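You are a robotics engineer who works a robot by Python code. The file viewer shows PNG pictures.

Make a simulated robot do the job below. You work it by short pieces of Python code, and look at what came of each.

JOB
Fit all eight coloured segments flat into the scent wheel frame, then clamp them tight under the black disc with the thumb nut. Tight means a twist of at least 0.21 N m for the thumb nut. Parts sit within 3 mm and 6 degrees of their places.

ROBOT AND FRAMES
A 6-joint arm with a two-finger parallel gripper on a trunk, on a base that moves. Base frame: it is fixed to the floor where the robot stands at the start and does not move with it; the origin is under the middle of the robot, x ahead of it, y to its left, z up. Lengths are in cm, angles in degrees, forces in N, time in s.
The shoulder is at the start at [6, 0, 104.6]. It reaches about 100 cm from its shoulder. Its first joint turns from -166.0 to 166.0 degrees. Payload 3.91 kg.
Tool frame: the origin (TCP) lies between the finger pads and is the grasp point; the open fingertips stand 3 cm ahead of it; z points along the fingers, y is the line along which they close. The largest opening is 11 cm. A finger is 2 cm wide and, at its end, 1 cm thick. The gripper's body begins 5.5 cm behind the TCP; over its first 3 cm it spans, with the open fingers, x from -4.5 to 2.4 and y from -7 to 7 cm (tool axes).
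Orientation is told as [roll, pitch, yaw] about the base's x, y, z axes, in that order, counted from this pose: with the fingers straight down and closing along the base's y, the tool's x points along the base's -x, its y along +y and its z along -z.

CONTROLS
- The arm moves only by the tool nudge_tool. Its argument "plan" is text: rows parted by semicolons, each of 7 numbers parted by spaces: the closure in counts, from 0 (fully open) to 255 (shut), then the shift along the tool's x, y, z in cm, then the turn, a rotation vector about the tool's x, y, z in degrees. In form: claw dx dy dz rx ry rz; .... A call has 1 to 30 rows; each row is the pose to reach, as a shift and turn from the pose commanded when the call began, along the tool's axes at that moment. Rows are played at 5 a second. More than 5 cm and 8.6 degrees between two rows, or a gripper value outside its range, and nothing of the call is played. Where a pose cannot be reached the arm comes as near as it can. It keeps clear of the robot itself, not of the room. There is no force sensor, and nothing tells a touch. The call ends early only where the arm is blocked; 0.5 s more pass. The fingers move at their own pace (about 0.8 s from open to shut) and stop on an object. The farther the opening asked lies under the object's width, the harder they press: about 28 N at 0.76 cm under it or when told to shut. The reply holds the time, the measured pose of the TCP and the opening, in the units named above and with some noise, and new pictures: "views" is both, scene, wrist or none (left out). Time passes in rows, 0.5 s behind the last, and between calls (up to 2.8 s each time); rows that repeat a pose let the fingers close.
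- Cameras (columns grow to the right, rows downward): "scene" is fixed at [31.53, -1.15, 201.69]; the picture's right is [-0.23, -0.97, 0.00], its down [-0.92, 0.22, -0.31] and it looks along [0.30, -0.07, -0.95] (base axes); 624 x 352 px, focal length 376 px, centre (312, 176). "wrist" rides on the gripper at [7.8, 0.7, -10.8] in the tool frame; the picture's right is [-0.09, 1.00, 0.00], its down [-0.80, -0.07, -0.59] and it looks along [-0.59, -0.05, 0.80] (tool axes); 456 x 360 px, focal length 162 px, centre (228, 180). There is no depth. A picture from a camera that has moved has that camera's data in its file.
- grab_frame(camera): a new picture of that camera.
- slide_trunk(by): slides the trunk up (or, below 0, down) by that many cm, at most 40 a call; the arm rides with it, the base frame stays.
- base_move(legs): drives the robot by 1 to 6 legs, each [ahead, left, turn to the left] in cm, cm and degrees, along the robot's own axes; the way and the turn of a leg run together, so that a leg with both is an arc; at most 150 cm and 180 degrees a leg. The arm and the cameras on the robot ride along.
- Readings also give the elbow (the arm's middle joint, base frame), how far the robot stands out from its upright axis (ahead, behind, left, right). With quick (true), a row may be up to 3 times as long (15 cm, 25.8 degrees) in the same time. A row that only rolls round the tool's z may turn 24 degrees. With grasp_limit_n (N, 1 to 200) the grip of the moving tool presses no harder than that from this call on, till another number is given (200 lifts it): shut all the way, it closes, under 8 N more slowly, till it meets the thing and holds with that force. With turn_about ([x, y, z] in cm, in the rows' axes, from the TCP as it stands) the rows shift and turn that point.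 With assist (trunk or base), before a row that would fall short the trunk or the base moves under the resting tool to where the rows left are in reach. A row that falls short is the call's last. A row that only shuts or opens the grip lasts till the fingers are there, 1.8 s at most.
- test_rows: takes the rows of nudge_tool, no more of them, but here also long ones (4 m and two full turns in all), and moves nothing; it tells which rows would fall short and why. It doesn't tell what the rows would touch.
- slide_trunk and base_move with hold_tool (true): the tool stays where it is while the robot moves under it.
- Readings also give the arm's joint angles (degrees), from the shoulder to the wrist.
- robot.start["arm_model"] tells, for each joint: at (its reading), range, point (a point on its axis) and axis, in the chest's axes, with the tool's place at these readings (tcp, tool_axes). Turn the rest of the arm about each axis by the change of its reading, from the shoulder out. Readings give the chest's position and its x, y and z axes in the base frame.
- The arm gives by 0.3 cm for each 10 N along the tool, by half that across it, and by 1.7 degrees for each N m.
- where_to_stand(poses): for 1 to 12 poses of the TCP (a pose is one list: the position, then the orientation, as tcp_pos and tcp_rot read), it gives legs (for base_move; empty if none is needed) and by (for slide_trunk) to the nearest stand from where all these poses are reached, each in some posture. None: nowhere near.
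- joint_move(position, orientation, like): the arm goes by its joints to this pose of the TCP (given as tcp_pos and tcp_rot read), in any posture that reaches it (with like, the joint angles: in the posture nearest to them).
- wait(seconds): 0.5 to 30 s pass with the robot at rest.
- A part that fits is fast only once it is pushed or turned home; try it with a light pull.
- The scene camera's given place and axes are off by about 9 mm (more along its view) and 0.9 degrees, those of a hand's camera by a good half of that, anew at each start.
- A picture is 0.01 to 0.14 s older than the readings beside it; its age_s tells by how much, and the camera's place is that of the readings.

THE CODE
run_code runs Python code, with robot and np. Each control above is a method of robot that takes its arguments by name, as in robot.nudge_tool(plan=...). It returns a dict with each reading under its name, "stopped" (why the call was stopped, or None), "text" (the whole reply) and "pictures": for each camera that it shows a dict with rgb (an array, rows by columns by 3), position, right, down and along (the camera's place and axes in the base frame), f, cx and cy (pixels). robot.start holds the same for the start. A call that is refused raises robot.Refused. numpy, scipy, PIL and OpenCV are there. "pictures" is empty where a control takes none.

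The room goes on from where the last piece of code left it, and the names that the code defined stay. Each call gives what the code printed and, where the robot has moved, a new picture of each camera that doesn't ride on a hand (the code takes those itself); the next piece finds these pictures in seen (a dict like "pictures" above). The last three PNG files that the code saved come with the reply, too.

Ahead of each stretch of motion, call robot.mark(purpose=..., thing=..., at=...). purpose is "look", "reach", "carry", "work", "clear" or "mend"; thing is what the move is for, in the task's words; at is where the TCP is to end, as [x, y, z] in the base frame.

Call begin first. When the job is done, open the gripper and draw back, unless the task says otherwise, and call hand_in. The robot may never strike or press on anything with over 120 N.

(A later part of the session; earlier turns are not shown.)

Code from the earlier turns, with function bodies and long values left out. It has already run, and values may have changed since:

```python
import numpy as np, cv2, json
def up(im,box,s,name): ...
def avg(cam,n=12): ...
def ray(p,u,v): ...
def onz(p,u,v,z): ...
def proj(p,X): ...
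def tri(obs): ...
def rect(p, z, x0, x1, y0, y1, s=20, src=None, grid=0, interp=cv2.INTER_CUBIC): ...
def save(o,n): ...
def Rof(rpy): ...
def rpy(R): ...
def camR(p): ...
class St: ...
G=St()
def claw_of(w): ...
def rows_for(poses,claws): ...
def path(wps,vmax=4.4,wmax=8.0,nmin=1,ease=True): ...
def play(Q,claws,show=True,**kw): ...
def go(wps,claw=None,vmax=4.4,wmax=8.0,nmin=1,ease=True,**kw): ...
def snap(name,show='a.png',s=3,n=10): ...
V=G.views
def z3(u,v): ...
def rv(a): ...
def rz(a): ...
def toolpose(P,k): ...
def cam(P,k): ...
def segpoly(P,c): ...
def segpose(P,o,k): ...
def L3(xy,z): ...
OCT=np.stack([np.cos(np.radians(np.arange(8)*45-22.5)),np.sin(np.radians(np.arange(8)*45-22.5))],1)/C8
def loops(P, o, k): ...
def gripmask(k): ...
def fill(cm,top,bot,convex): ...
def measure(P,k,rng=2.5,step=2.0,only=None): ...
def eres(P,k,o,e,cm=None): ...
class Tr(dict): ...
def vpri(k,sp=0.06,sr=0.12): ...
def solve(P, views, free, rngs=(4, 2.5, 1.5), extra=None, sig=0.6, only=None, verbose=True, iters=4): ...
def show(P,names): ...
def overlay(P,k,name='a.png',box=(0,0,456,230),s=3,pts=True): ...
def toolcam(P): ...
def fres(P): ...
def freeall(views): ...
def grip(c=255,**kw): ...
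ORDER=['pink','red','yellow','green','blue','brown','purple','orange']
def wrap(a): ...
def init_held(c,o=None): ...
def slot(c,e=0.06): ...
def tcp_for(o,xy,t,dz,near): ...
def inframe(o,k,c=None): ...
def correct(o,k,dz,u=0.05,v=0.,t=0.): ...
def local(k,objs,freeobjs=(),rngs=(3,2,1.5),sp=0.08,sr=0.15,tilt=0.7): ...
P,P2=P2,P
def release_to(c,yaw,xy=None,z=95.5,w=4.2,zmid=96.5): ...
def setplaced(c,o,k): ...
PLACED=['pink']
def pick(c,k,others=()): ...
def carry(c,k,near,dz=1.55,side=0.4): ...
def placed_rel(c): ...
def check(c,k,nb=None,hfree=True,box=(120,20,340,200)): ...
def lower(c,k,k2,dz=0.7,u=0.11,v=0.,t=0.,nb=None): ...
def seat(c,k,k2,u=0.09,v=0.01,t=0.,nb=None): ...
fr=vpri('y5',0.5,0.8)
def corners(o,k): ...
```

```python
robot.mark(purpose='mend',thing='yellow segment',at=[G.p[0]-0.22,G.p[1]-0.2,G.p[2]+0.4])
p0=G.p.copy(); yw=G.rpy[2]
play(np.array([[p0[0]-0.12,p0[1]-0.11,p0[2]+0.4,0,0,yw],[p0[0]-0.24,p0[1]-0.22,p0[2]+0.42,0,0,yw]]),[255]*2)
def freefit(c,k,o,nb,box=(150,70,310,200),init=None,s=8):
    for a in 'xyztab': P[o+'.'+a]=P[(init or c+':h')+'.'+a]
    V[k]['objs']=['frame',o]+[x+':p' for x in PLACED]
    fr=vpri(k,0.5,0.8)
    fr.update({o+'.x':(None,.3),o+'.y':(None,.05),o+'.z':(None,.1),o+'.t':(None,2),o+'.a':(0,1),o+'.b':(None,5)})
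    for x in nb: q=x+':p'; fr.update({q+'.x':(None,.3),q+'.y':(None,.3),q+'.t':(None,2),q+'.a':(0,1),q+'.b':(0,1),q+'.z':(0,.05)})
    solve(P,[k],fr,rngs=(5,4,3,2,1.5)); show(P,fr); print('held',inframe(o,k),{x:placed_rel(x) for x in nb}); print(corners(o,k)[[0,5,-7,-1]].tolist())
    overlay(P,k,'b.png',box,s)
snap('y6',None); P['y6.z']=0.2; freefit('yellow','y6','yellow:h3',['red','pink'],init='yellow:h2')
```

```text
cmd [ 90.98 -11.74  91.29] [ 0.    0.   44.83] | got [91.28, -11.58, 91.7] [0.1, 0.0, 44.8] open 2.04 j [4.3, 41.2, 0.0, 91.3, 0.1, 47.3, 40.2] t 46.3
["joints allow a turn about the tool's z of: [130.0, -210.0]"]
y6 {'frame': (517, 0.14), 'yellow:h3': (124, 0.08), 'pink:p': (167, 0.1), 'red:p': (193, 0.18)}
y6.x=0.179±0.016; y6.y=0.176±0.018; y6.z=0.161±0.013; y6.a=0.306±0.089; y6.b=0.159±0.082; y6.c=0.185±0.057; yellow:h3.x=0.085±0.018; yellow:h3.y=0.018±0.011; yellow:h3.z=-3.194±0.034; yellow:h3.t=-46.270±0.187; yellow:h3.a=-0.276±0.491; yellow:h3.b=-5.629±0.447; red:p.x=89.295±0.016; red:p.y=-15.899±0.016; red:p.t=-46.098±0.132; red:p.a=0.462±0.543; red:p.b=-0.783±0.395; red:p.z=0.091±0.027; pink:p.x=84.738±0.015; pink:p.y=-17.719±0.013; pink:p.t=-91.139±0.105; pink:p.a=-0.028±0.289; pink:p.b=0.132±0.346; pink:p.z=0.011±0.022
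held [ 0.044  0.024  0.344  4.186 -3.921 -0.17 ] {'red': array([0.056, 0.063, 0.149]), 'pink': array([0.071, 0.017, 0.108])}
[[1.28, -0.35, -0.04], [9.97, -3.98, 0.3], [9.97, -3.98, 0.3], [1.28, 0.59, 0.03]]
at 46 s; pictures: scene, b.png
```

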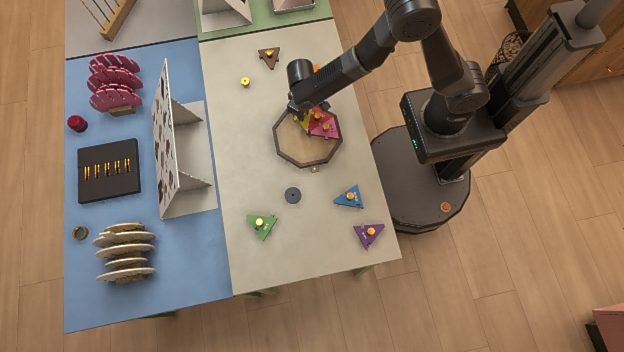

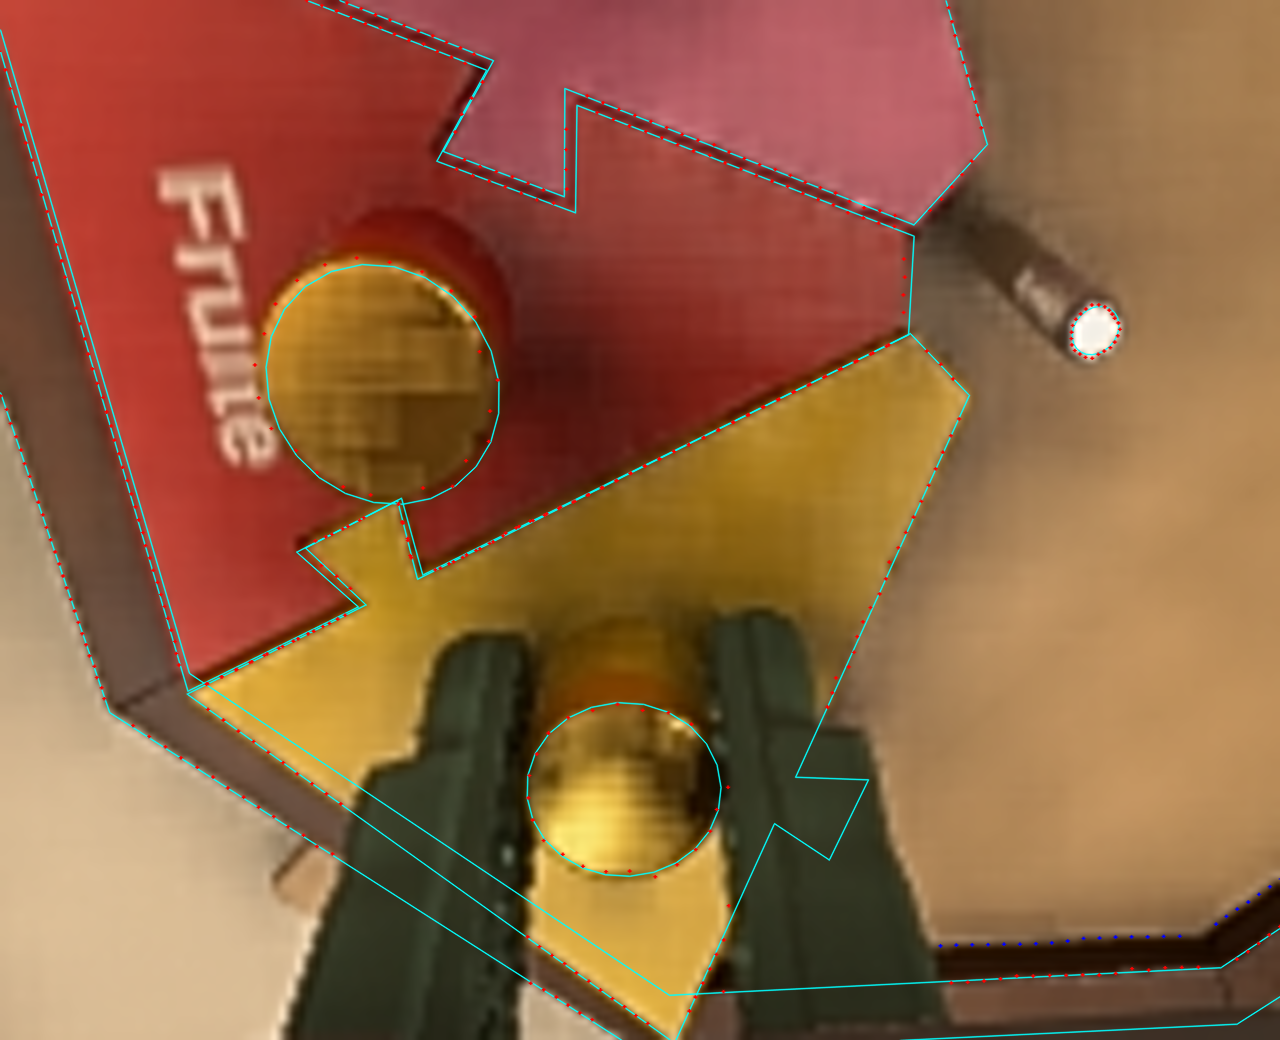

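```python
p0=G.p.copy(); yw=G.rpy[2]
play(np.array([[p0[0]-0.02,p0[1]-0.02,p0[2]+0.22,0,0,yw],[p0[0]-0.11,p0[1]-0.10,p0[2]+0.22,0,0,yw]]),[255]*2)
snap('y7',None); P['y7.z']=0.0; P['y7.x']=0.15;P['y7.y']=0.15; freefit('yellow','y7','yellow:h4',['red','pink'],init='yellow:h3'); print(corners('yellow:h4','y7')[6])
```

```text
cmd [ 90.87 -11.84  91.51] [ 0.    0.   44.83] | got [91.25, -11.65, 91.65] [-0.1, -0.2, 45.1] open 2.04 j [4.0, 40.9, 0.0, 91.8, -0.3, 47.2, 40.6] t 47.1
["joints allow a turn about the tool's z of: [130.0, -210.0]"]
y7 {'frame': (520, 0.14), 'yellow:h4': (126, 0.17), 'pink:p': (167, 0.12), 'red:p': (132, 0.1)}
y7.x=0.153±0.017; y7.y=0.143±0.018; y7.z=0.076±0.014; y7.a=0.131±0.089; y7.b=-0.169±0.083; y7.c=0.262±0.059; yellow:h4.x=0.094±0.019; yellow:h4.y=0.020±0.011; yellow:h4.z=-3.208±0.035; yellow:h4.t=-46.274±0.189; yellow:h4.a=-0.350±0.497; yellow:h4.b=-5.703±0.451; red:p.x=89.269±0.017; red:p.y=-16.020±0.017; red:p.t=-45.964±0.158; red:p.a=0.800±0.501; red:p.b=-0.478±0.445; red:p.z=-0.014±0.038; pink:p.x=84.672±0.016; pink:p.y=-17.749±0.013; pink:p.t=-91.014±0.108; pink:p.a=-0.250±0.313; pink:p.b=0.200±0.354; pink:p.z=0.018±0.023
held [-0.064 -0.114  0.465  4.022 -4.357 -0.089] {'red': array([ 0.125, -0.039,  0.282]), 'pink': array([ 0.102, -0.049,  0.233])}
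[[1.18, -0.5, 0.05], [9.88, -4.11, 0.46], [9.88, -4.11, 0.46], [1.18, 0.45, 0.11]]
[9.85 4.03 1.03]
at 47 s; pictures: scene, b.png
```

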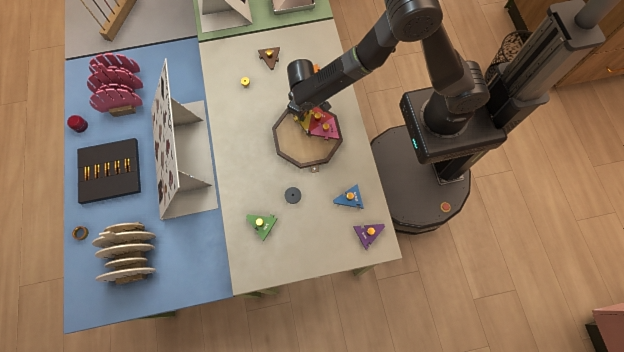

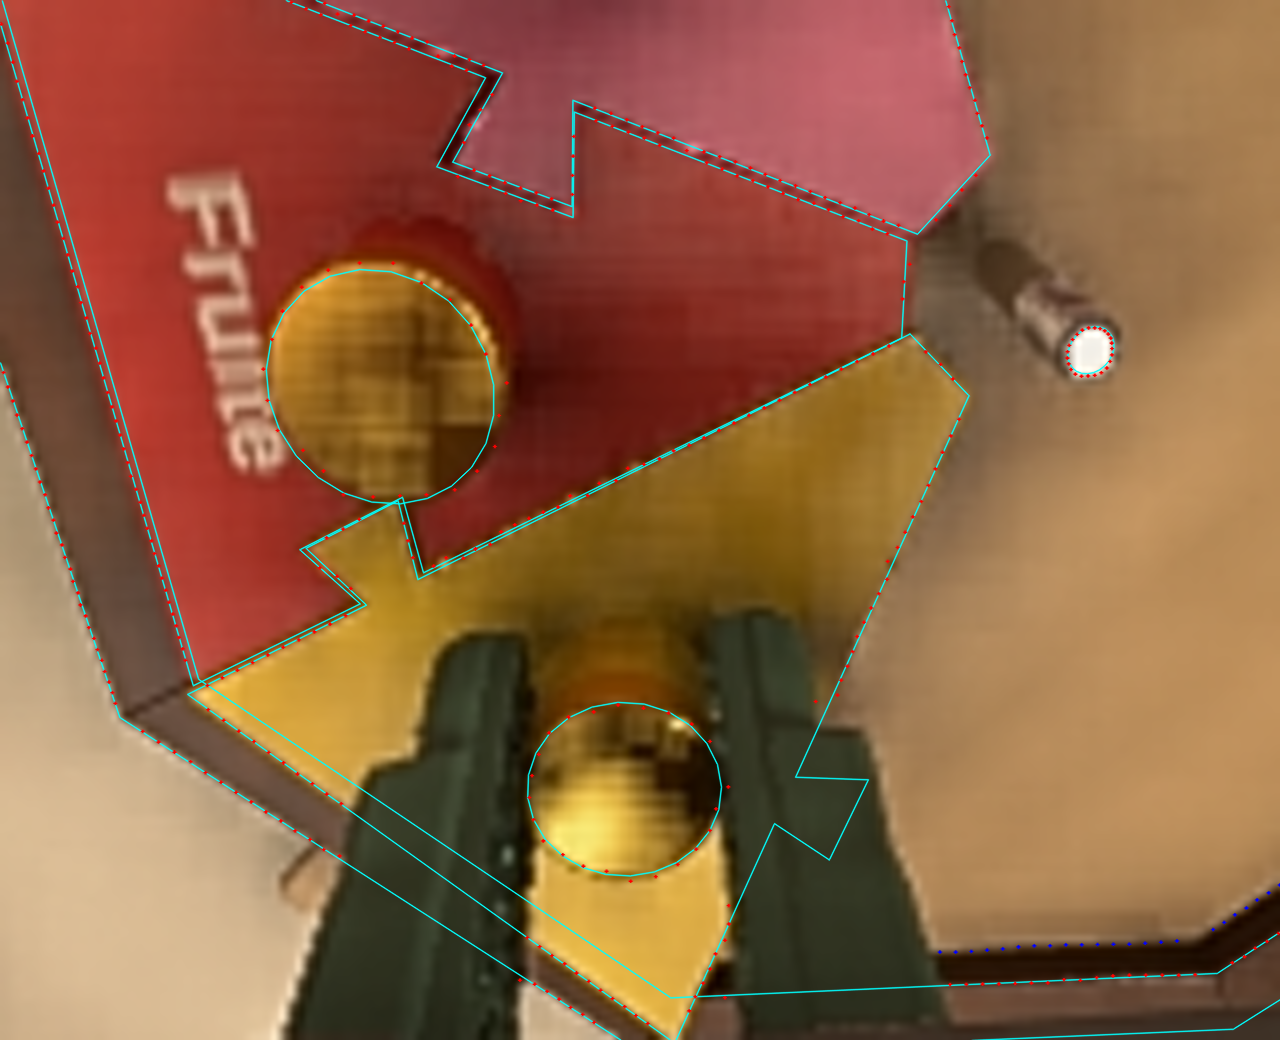

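```python
p0=G.p.copy(); yw=G.rpy[2]
robot.mark(purpose='mend',thing='yellow segment',at=list(p0+[0.26,0.26,-0.62]))
play(np.array([[*(p0+d),0,0,yw] for d in ([0.0,0.0,-0.25],[0.06,0.06,-0.48],[0.17,0.17,-0.62],[0.26,0.26,-0.62])]),[255]*4)
snap('y8',None); P['y8.z']=0.2; P['y8.x']=0.1;P['y8.y']=0.1; freefit('yellow','y8','yellow:h5',['red','pink'],init='yellow:h'); print(corners('yellow:h5','y8')[6])
```

```text
cmd [ 91.13 -11.58  90.89] [ 0.    0.   44.83] | got [91.36, -11.63, 91.24] [-0.2, 0.1, 45.0] open 2.04 j [4.3, 41.7, 0.0, 91.2, -0.1, 47.2, 40.2] t 48.1
["joints allow a turn about the tool's z of: [130.0, -210.0]"]
y8 {'frame': (524, 0.12), 'yellow:h5': (122, 0.11), 'pink:p': (163, 0.1), 'red:p': (196, 0.12)}
y8.x=0.067±0.015; y8.y=0.028±0.017; y8.z=0.263±0.012; y8.a=-0.107±0.084; y8.b=0.011±0.076; y8.c=0.210±0.056; yellow:h5.x=-0.058±0.021; yellow:h5.y=0.013±0.014; yellow:h5.z=-3.205±0.038; yellow:h5.t=-46.292±0.199; yellow:h5.a=-0.146±0.544; yellow:h5.b=-0.321±0.404; red:p.x=89.271±0.015; red:p.y=-16.023±0.015; red:p.t=-45.965±0.121; red:p.a=1.042±0.413; red:p.b=0.269±0.349; red:p.z=-0.015±0.026; pink:p.x=84.675±0.015; pink:p.y=-17.749±0.013; pink:p.t=-91.018±0.107; pink:p.a=-0.110±0.305; pink:p.b=0.103±0.376; pink:p.z=0.024±0.022
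held [-0.003 -0.093  0.034  0.024 -0.32  -0.006] {'red': array([ 0.128, -0.04 ,  0.282]), 'pink': array([ 0.102, -0.046,  0.229])}
[[1.15, -0.57, 0.01], [9.85, -4.17, 0.05], [9.85, -4.17, 0.05], [1.15, 0.38, 0.01]]
[9.85 3.99 0.06]
at 48 s; pictures: scene, b.png
```

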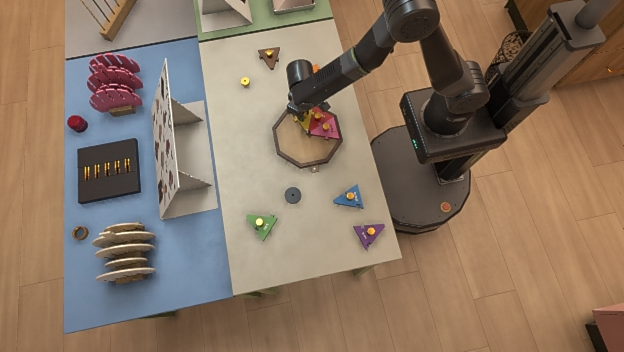

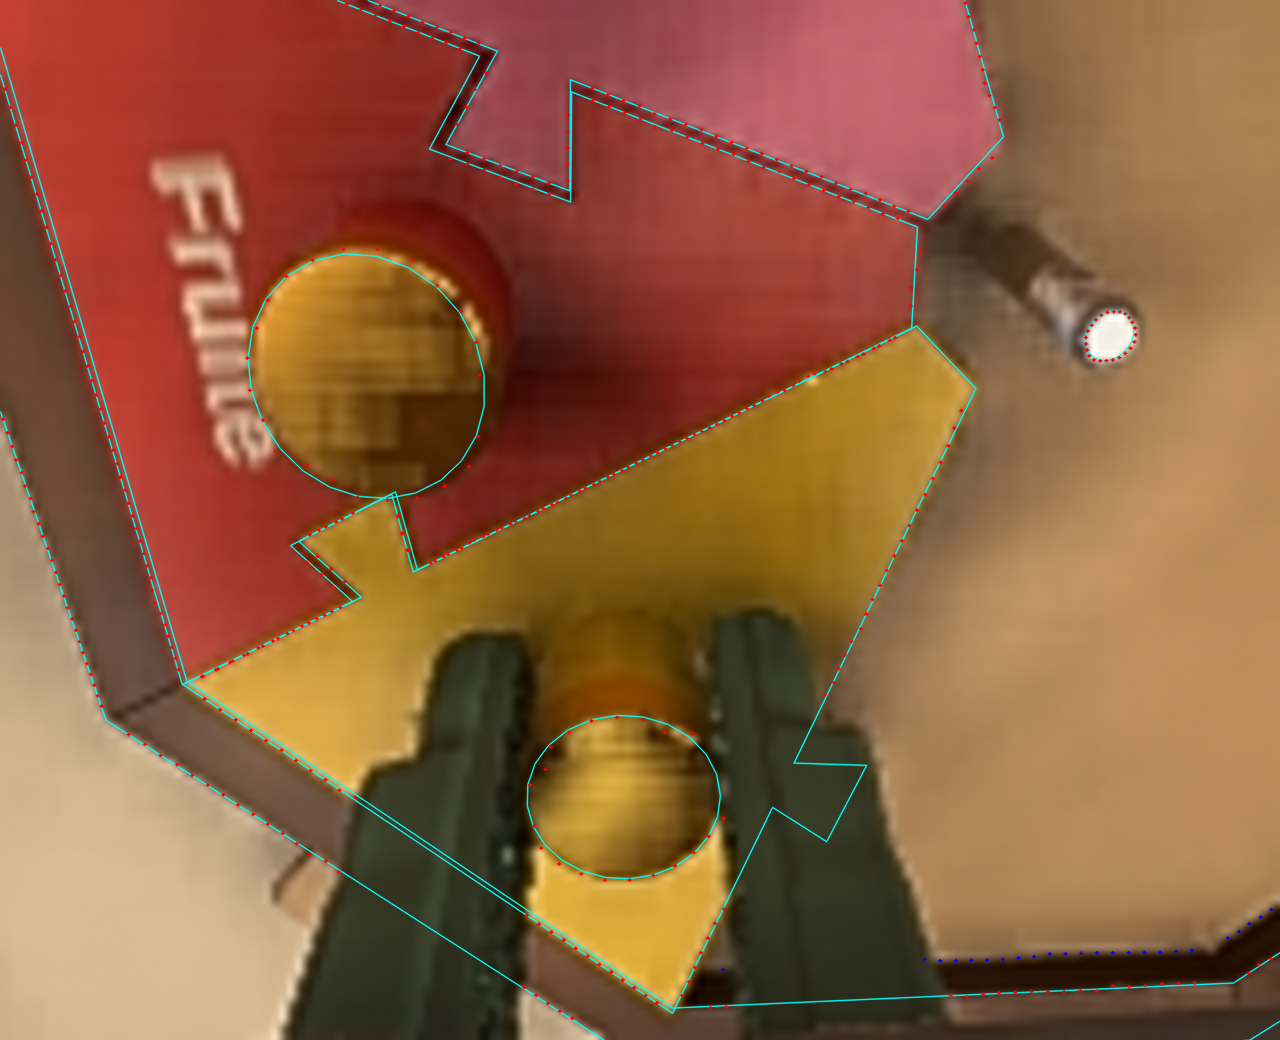

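```python
p0=G.p.copy(); yw=G.rpy[2]
play(np.array([[*(p0+[0.06,0.06,0.2]),0,0,yw]]),[255])
snap('y9',None); P['y9.z']=0.05; P['y9.x']=0.07;P['y9.y']=0.03; freefit('yellow','y9','yellow:h6',['red','pink'],init='yellow:h5')
setplaced('yellow','yellow:h6','y9'); PLACED.append('yellow')
for c in PLACED:
    for a in 'abz': P[c+':p.'+a]=0.
release_to('green',-10,w=5)
snap('g1')
local('g1',['green:t','frame'],['green:t'],rngs=(4,3,2,1.5),sp=0.03,sr=0.05)
overlay(P,'g1','b.png')
```

```text
cmd [ 91.19 -11.52  91.09] [ 0.    0.   44.83] | got [91.37, -11.5, 91.3] [-0.2, 0.1, 45.0] open 2.04 j [4.4, 41.7, 0.0, 91.1, -0.1, 47.3, 40.1] t 48.5
["joints allow a turn about the tool's z of: [130.0, -210.0]"]
y9 {'frame': (524, 0.12), 'yellow:h6': (124, 0.08), 'pink:p': (159, 0.11), 'red:p': (191, 0.15)}
y9.x=0.077±0.015; y9.y=-0.002±0.017; y9.z=0.064±0.013; y9.a=-0.044±0.083; y9.b=-0.010±0.077; y9.c=0.237±0.055; yellow:h6.x=-0.071±0.021; yellow:h6.y=0.014±0.013; yellow:h6.z=-3.201±0.038; yellow:h6.t=-46.361±0.192; yellow:h6.a=-0.285±0.512; yellow:h6.b=-0.340±0.406; red:p.x=89.249±0.015; red:p.y=-15.994±0.015; red:p.t=-45.965±0.120; red:p.a=1.150±0.414; red:p.b=0.088±0.360; red:p.z=0.060±0.026; pink:p.x=84.672±0.015; pink:p.y=-17.757±0.013; pink:p.t=-91.008±0.109; pink:p.a=-0.045±0.312; pink:p.b=0.162±0.371; pink:p.z=0.020±0.022
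held [ 0.057 -0.067  0.04   0.005 -0.452 -0.049] {'red': array([ 0.092, -0.035,  0.282]), 'pink': array([ 0.11 , -0.048,  0.239])}
[[1.21, -0.54, -0.0], [9.91, -4.15, 0.07], [9.91, -4.15, 0.07], [1.21, 0.41, -0.0]]
["joints allow a turn about the tool's z of: [130.0, -210.0]"]
cmd [58.68  9.54 95.5 ] [  0.   0. -10.] | got [58.82, 9.77, 95.72] [-0.2, 0.0, -9.9] open 4.95 j [-23.4, 64.7, 0.0, 35.2, 0.1, 80.1, 122.8] t 53.7
["joints allow a turn about the tool's z of: [50.0, -290.0]"]
g1 {'green:t': (95, 0.14)}
g1.x=0.000±0.030; g1.y=0.000±0.030; g1.z=0.004±0.029; g1.a=0.001±0.050; g1.b=0.001±0.050; g1.c=0.000±0.050; green:t.x=58.607±0.035; green:t.y=9.434±0.034; green:t.t=-133.386±0.278
at 54 s; pictures: scene, a.png, b.png
```

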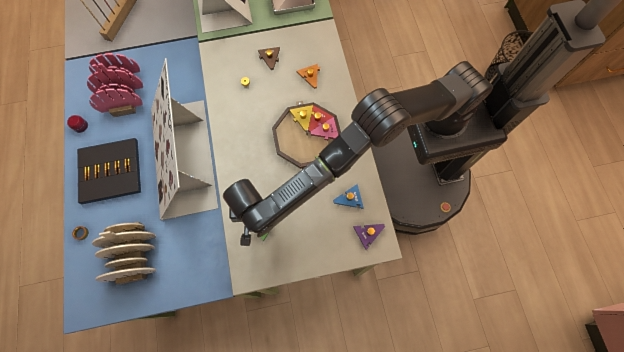

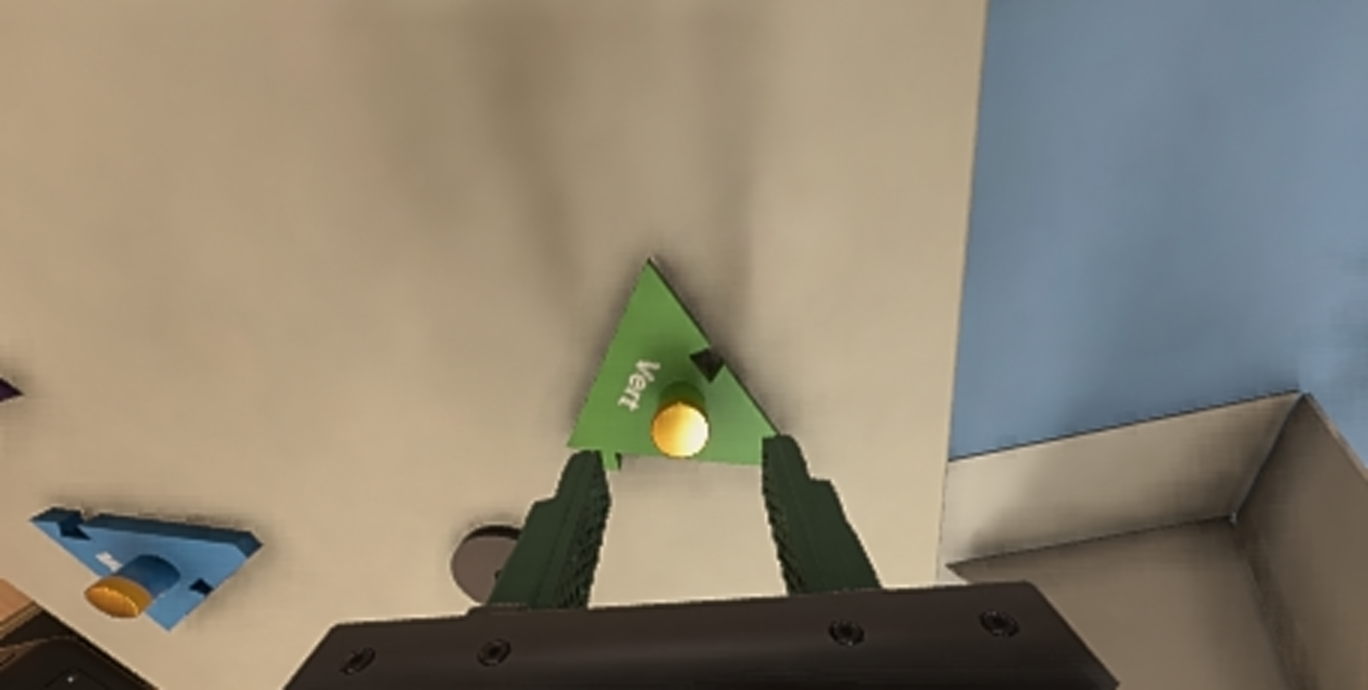

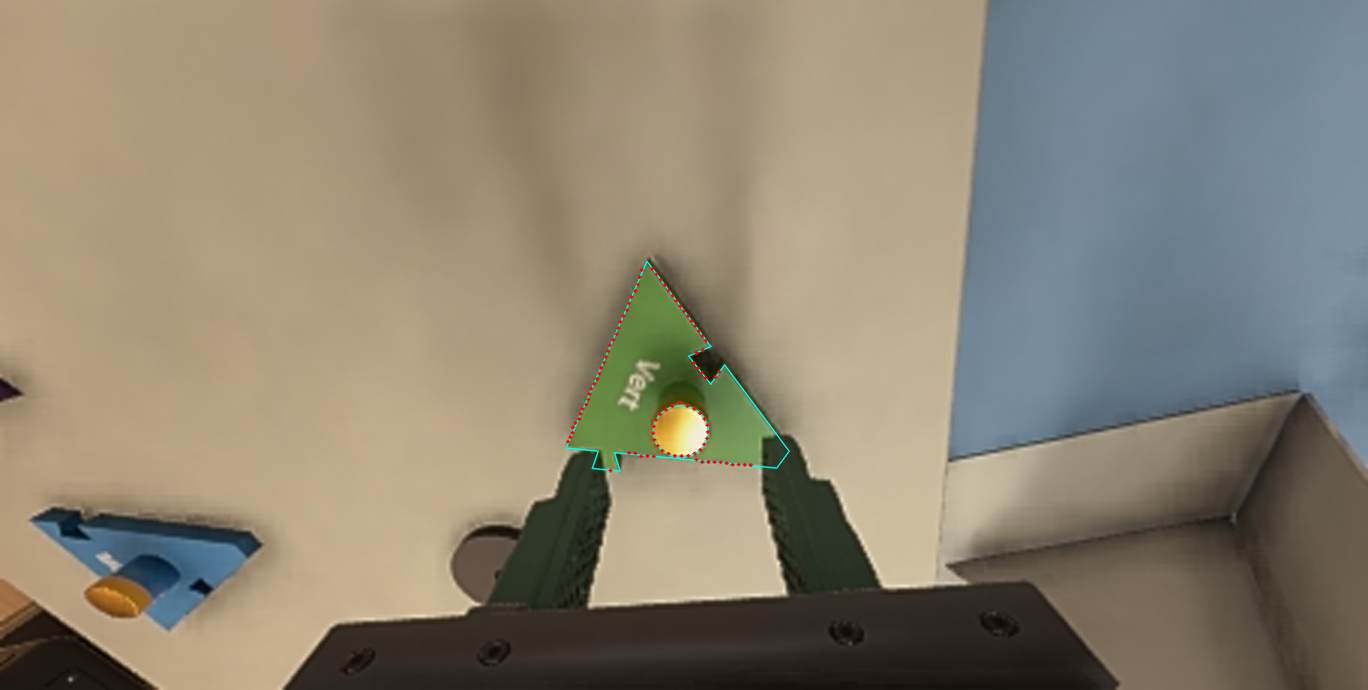

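```python
GM_HELD=np.maximum(V['v4']['gm'],V['r2']['gm'])
_snap=snap
def snap(name,show='a.png',s=3,n=10):
    p=_snap(name,show,s,n)
    if 1.95<p['open']<2.2: p['gm']=GM_HELD
    return p
pick('green','g2',['blue:t'])
```

```text
cmd [58.61  9.43 90.23] [  0.   0. -10.] | got [58.85, 9.58, 90.29] [-0.3, -0.1, -9.9] open 2.04 j [-23.6, 67.8, 0.0, 37.7, 0.0, 74.6, 123.0] t 55.5
["joints allow a turn about the tool's z of: [50.0, -290.0]"]
g2 {'green:h': (110, 0.2), 'blue:t': (84, 0.19)}
g2.x=0.027±0.030; g2.y=-0.013±0.036; g2.z=0.041±0.030; g2.a=-0.087±0.058; g2.b=-0.010±0.079; g2.c=0.060±0.059; green:h.x=-0.007±0.020; green:h.y=-0.014±0.010; green:h.t=-123.414±0.165; green:h.z=-3.273±0.048; green:h.a=0.018±0.332; green:h.b=-0.017±0.347
at 56 s; pictures: scene, b.png
```

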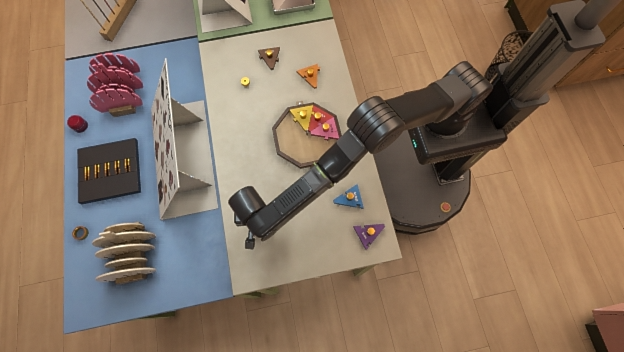

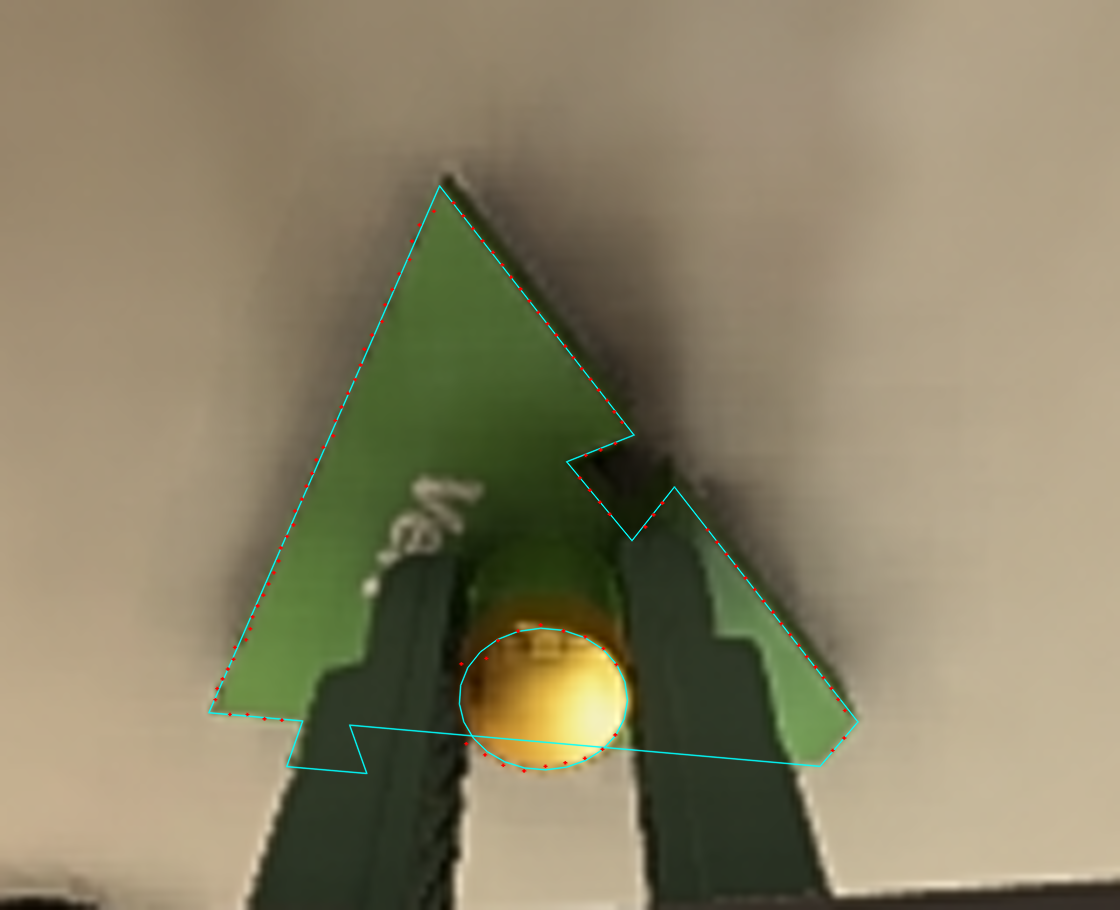

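```python
from scipy.optimize import minimize
def sdist(pts,poly):
    c=poly.astype(np.float32).reshape(-1,1,2)
    return np.array([-cv2.pointPolygonTest(c,(float(x),float(y)),True) for x,y in pts])
def polyin(c,uvt,ref):
    a=45*(ORDER.index(c)-ORDER.index(ref))
    q=segpoly(P,c)@rz(uvt[2])[:2,:2].T+[P['Uk']+uvt[0],uvt[1]]
    return q@rz(a)[:2,:2].T
def clearances(c,uvt,nbs):
    q=polyin(c,uvt,c); out=[-sdist(q,OCT*P['Ai']).max()]
    for x in nbs:
        w=polyin(x,placed_rel(x),c); out.append(min(sdist(q,w).min(),sdist(w,q).min()))
    return np.array(out)
def best(c,nbs,rimextra=0.02):
    f=lambda z:np.log(np.exp(-(clearances(c,[z[0],z[1],z[2]*10],nbs)-np.r_[rimextra,np.zeros(len(nbs))])/0.01).sum())*0.01+0.5*((z[0]-0.09)**2+z[1]**2+4*z[2]**2)
    r=minimize(f,[0.05,0,0],method='Nelder-Mead',options=dict(xatol=1e-3,fatol=1e-4,initial_simplex=np.array([[.05,0,0],[0,0,0],[.05,.05,0],[.05,0,.02]])))
    z=r.x*[1,1,10]; print('best',z.round(3),'clear',clearances(c,z,nbs).round(3)); return z
def carry(c,k,near,dz=1.45,side=0.4):
    o=c+':h'; T=tcp_for(o,*slot(c,0.04),0,near); p0=G.p.copy(); y0=G.rpy[2]
    robot.mark(purpose='carry',thing=c+' segment',at=list(T[:3]))
    th=np.radians(slot(c)[1]); off=side*np.array([-np.sin(th),np.cos(th)])
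    d=T[:2]+off-p0[:2]; u=d/np.linalg.norm(d); dy=T[3]-y0
    go([[*(p0[:2]+0.3*u),94.2,y0+0.015*dy],[*(p0[:2]+0.25*d),97,y0+0.25*dy],[*(p0[:2]+0.8*d),97,y0+0.85*dy],[*(T[:2]+off),95.7,T[3]],[*(T[:2]+off*0.3),94.2,T[3]],[T[0],T[1],T[2]+dz,T[3]]])
    snap(k)
carry('green','g3',167)
check('green','g3',nb=['yellow'],hfree=False); B=best('green',['yellow']); e=inframe('green:h','g3'); print(clearances('green',e[[0,1,5]],['yellow']))
```

```text
cmd [89.42 -6.99 92.63] [  0.     0.   167.17] | got [89.67, -7.06, 92.85] [-0.2, -0.1, 167.1] open 2.04 j [2.1, 43.8, 0.0, 83.3, -0.1, 52.7, -79.5] t 61.0
["joints allow a turn about the tool's z of: [250.0, -90.0]"]
g3 {'frame': (183, 0.25), 'green:h': (119, 0.25), 'pink:p': (113, 0.32), 'red:p': (152, 0.45), 'yellow:p': (132, 0.1)}
g3.x=0.148±0.015; g3.y=0.054±0.012; g3.z=-0.006±0.019; g3.a=-0.131±0.083; g3.b=0.118±0.095; g3.c=0.106±0.061; yellow:p.x=91.250±0.010; yellow:p.y=-11.491±0.012; yellow:p.t=-1.013±0.131
held u,v,z,tilts,yaw [ 0.174 -0.064  1.444 -0.008  0.2    0.106] {'yellow': array([0.1  , 0.006, 0.234])}
best [0.071 0.01  0.03 ] clear [0.077 0.052]
[-0.03157139 -0.02625037]
at 61 s; pictures: scene, a.png, b.png
```

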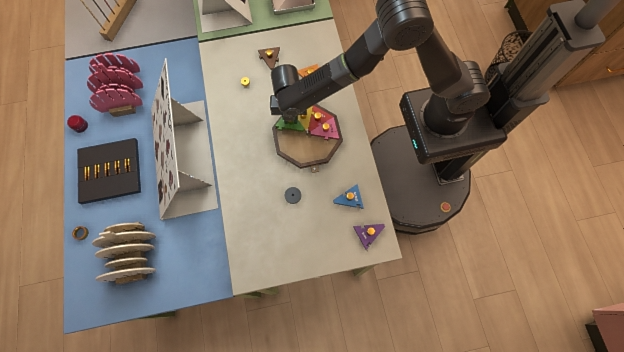

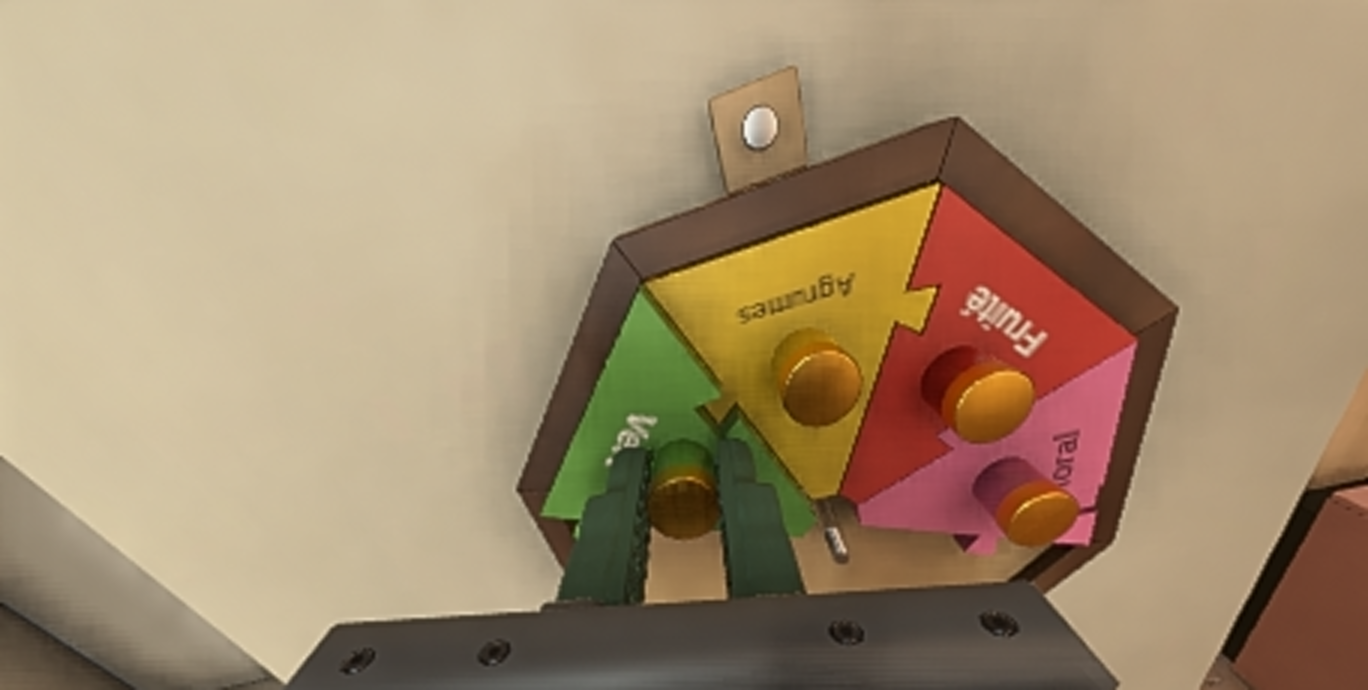

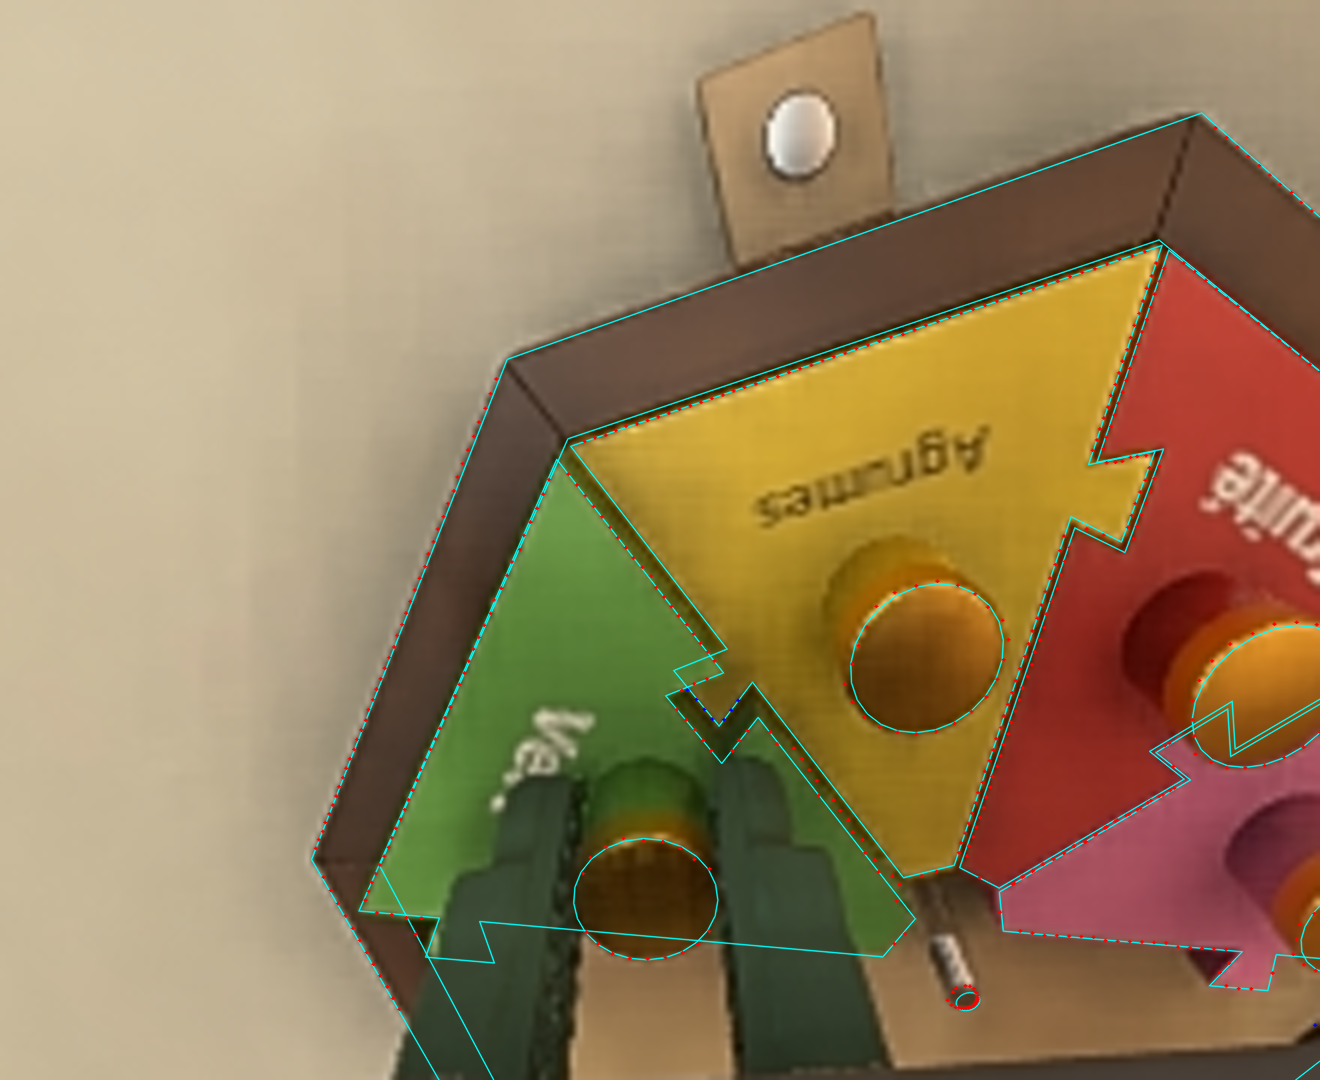

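```python
def check(c,k,nb=None,hfree=False,box=(120,20,340,200),s=6):
    V[k]['objs']=['frame',c+':h']+[x+':p' for x in PLACED]; fr=vpri(k,0.12,0.15)
    for x in PLACED:
        xy,t=slot(x,0.09); o=x+':p'; fr.update({o+'.x':(xy[0],.07),o+'.y':(xy[1],.07),o+'.t':(t,.4)})
    solve(P,[k],fr,rngs=(3,2,1.5)); show(P,vpri(k))
    e=inframe(c+':h',k); nb=nb or [PLACED[-1]]
    print('held u,v,z,tilts,yaw',e,{x:placed_rel(x) for x in PLACED}); print('clearance rim,neighbours',clearances(c,e[[0,1,5]],nb).round(3))
    overlay(P,k,'b.png',box,s)
check('green','g3',box=(160,30,400,200),s=5); B=best('green',['yellow'])
```

```text
g3 {'frame': (185, 0.11), 'green:h': (119, 0.25), 'pink:p': (112, 0.19), 'red:p': (152, 0.15), 'yellow:p': (132, 0.1)}
g3.x=0.130±0.017; g3.y=0.010±0.015; g3.z=0.035±0.022; g3.a=0.032±0.091; g3.b=-0.005±0.102; g3.c=-0.047±0.074
held u,v,z,tilts,yaw [ 1.420e-01 -8.100e-02  1.485e+00  2.400e-02 -1.000e-03 -4.700e-02] {'pink': array([ 0.126, -0.052,  0.24 ]), 'red': array([ 0.091, -0.13 ,  0.255]), 'yellow': array([ 0.076, -0.037,  0.074])}
clearance rim,neighbours [-0.007 -0.029]
best [ 0.049 -0.013  0.058] clear [0.097 0.068]
at 61 s; pictures: b.png
```

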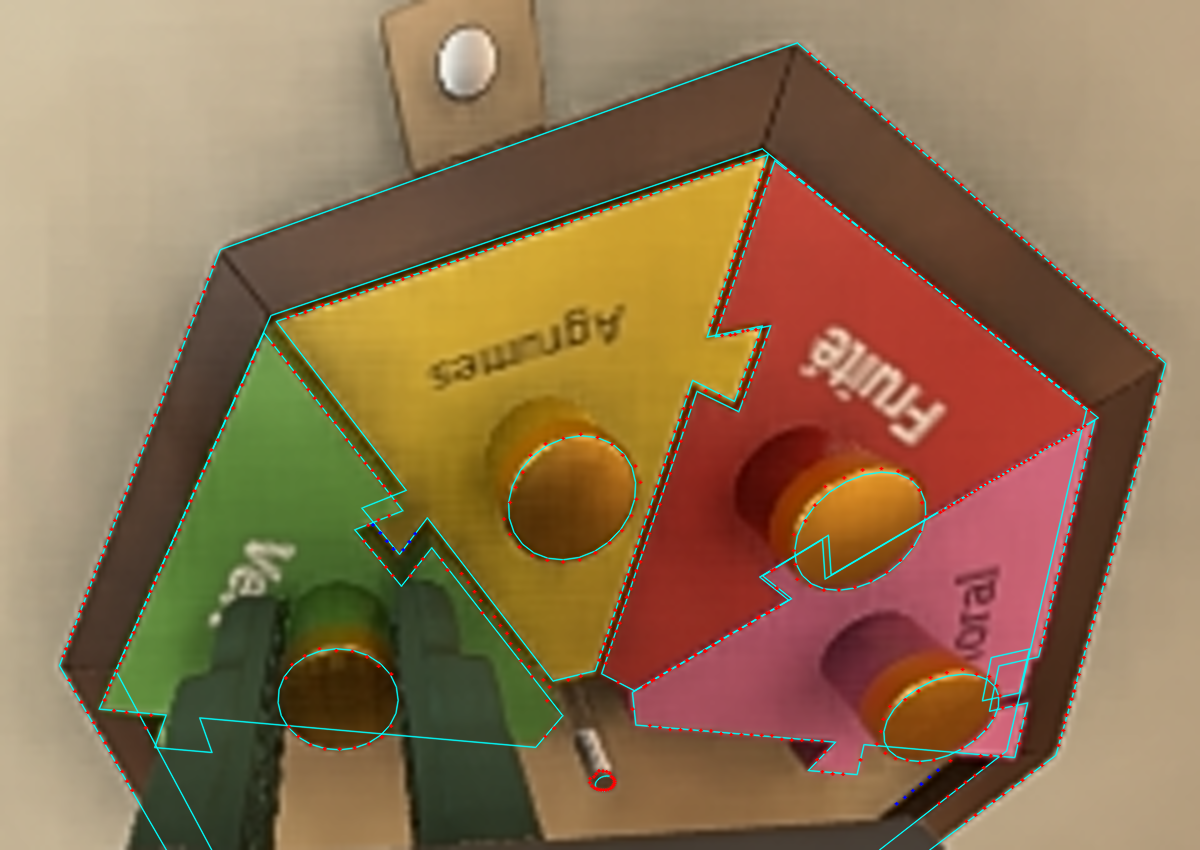

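```python
def lower(c,k,k2,B,dz=0.93,nb=None,box=(160,30,400,200)):
    T=correct(c+':h',k,dz,*B); z0=G.p[2]
    Q=np.array([[T[0],T[1],z0-0.05,0,0,T[3]],[T[0],T[1],z0-0.2,0,0,T[3]],[T[0],T[1],T[2],0,0,T[3]]])
    play(Q,[255]*3); snap(k2,None)
    for a in 'xyzabc': P[k2+'.'+a]=P[k+'.'+a]
    check(c,k2,nb=nb,box=box,s=5)
lower('green','g3','g4',B)
```

```text
cmd [89.31 -7.01 92.08] [  0.     0.   167.27] | got [89.59, -6.94, 92.27] [-0.1, -0.1, 167.1] open 2.04 j [1.9, 44.3, 0.0, 83.3, -0.1, 52.2, -79.3] t 62.5
["joints allow a turn about the tool's z of: [250.0, -90.0]"]
g4 {'frame': (190, 0.11), 'green:h': (119, 0.13), 'pink:p': (118, 0.2), 'red:p': (158, 0.16), 'yellow:p': (138, 0.13)}
g4.x=0.040±0.016; g4.y=0.084±0.013; g4.z=0.054±0.020; g4.a=-0.034±0.087; g4.b=0.036±0.100; g4.c=-0.128±0.072
held u,v,z,tilts,yaw [ 0.031  0.101  0.949  0.005  0.074 -0.023] {'pink': array([ 0.124, -0.049,  0.25 ]), 'red': array([ 0.093, -0.129,  0.281]), 'yellow': array([ 0.052, -0.038,  0.299])}
clearance rim,neighbours [0.056 0.017]
at 63 s; pictures: scene, b.png
```

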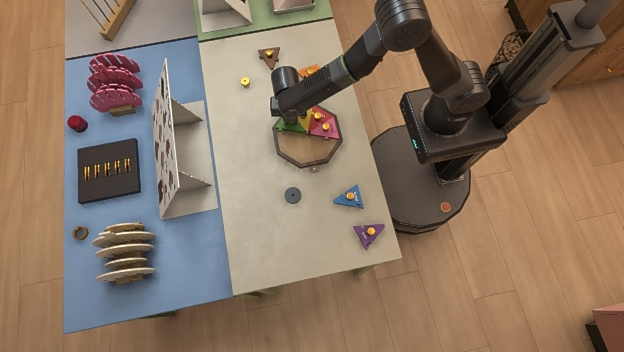

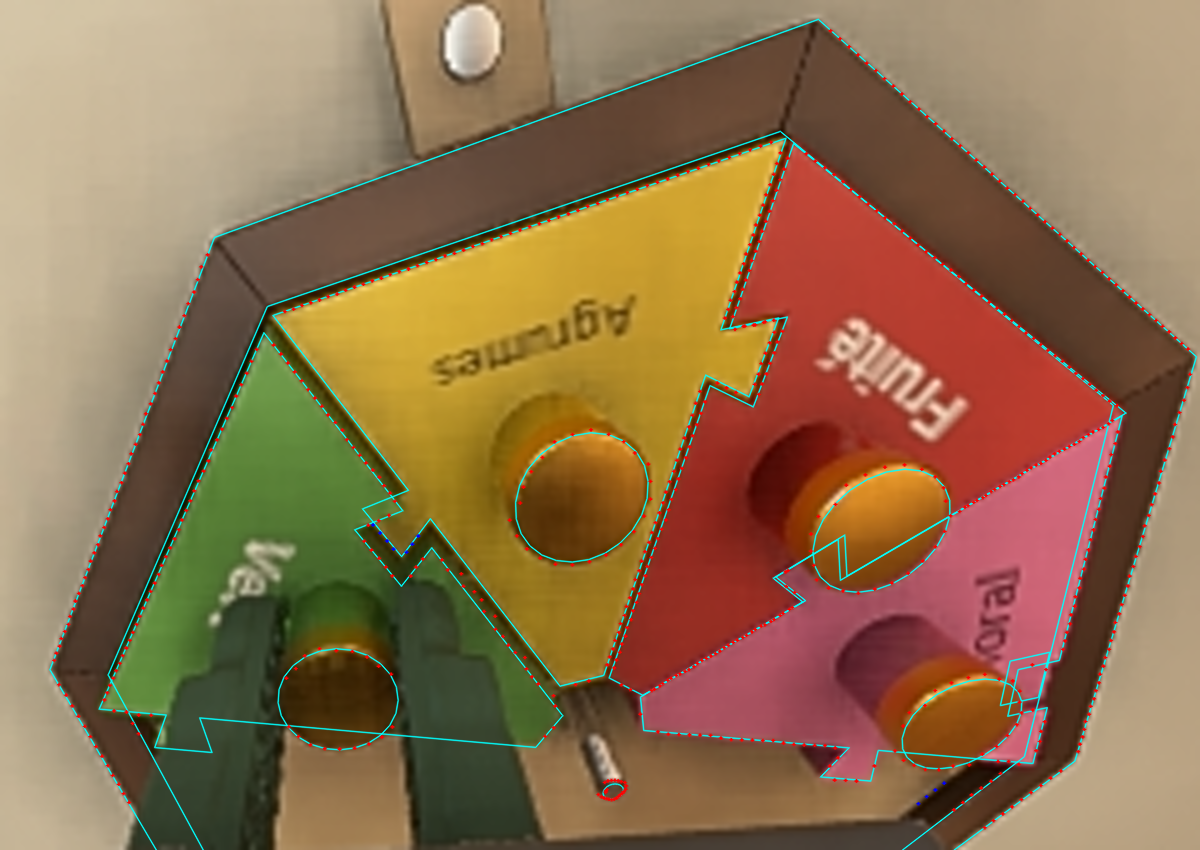

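```python
def seat(c,k,k2,B1,B2,nb=None,box=(160,30,400,200)):
    T1=correct(c+':h',k,0.9,*B1); T2=correct(c+':h',k,-0.1,*B2); z0=G.p[2]
    Q=np.array([[T1[0],T1[1],z0-0.02,0,0,T1[3]],[T1[0],T1[1],z0-0.4,0,0,T1[3]],[(T1[0]+T2[0])/2,(T1[1]+T2[1])/2,z0-0.75,0,0,T2[3]],[*T2[:3],0,0,T2[3]]])
    play(Q,[255]*4); snap(k2,None)
    for a in 'xyzabc': P[k2+'.'+a]=P[k+'.'+a]
    P[k2+'.z']+=0.1
    check(c,k2,nb=nb,box=box,s=5)
seat('green','g4','g5',(0.01,0.04,0.),(0.06,0.04,0.))
```

```text
cmd [89.37 -7.03 91.03] [  0.     0.   167.29] | got [89.52, -7.15, 91.45] [0.0, 0.1, 167.0] open 2.04 j [1.9, 45.2, 0.0, 83.7, 0.0, 51.0, -79.4] t 63.5
["joints allow a turn about the tool's z of: [250.0, -90.0]"]
g5 {'frame': (198, 0.11), 'green:h': (109, 0.55), 'pink:p': (119, 0.2), 'red:p': (121, 0.15), 'yellow:p': (193, 0.1)}
g5.x=0.007±0.013; g5.y=-0.020±0.012; g5.z=0.199±0.016; g5.a=-0.054±0.078; g5.b=0.082±0.093; g5.c=-0.145±0.067
held u,v,z,tilts,yaw [-0.038 -0.011  0.045  0.022  0.121 -0.018] {'pink': array([ 0.123, -0.045,  0.248]), 'red': array([ 0.092, -0.123,  0.216]), 'yellow': array([-0.01 , -0.09 ,  0.137])}
clearance rim,neighbours [0.169 0.042]
at 64 s; pictures: scene, b.png
```

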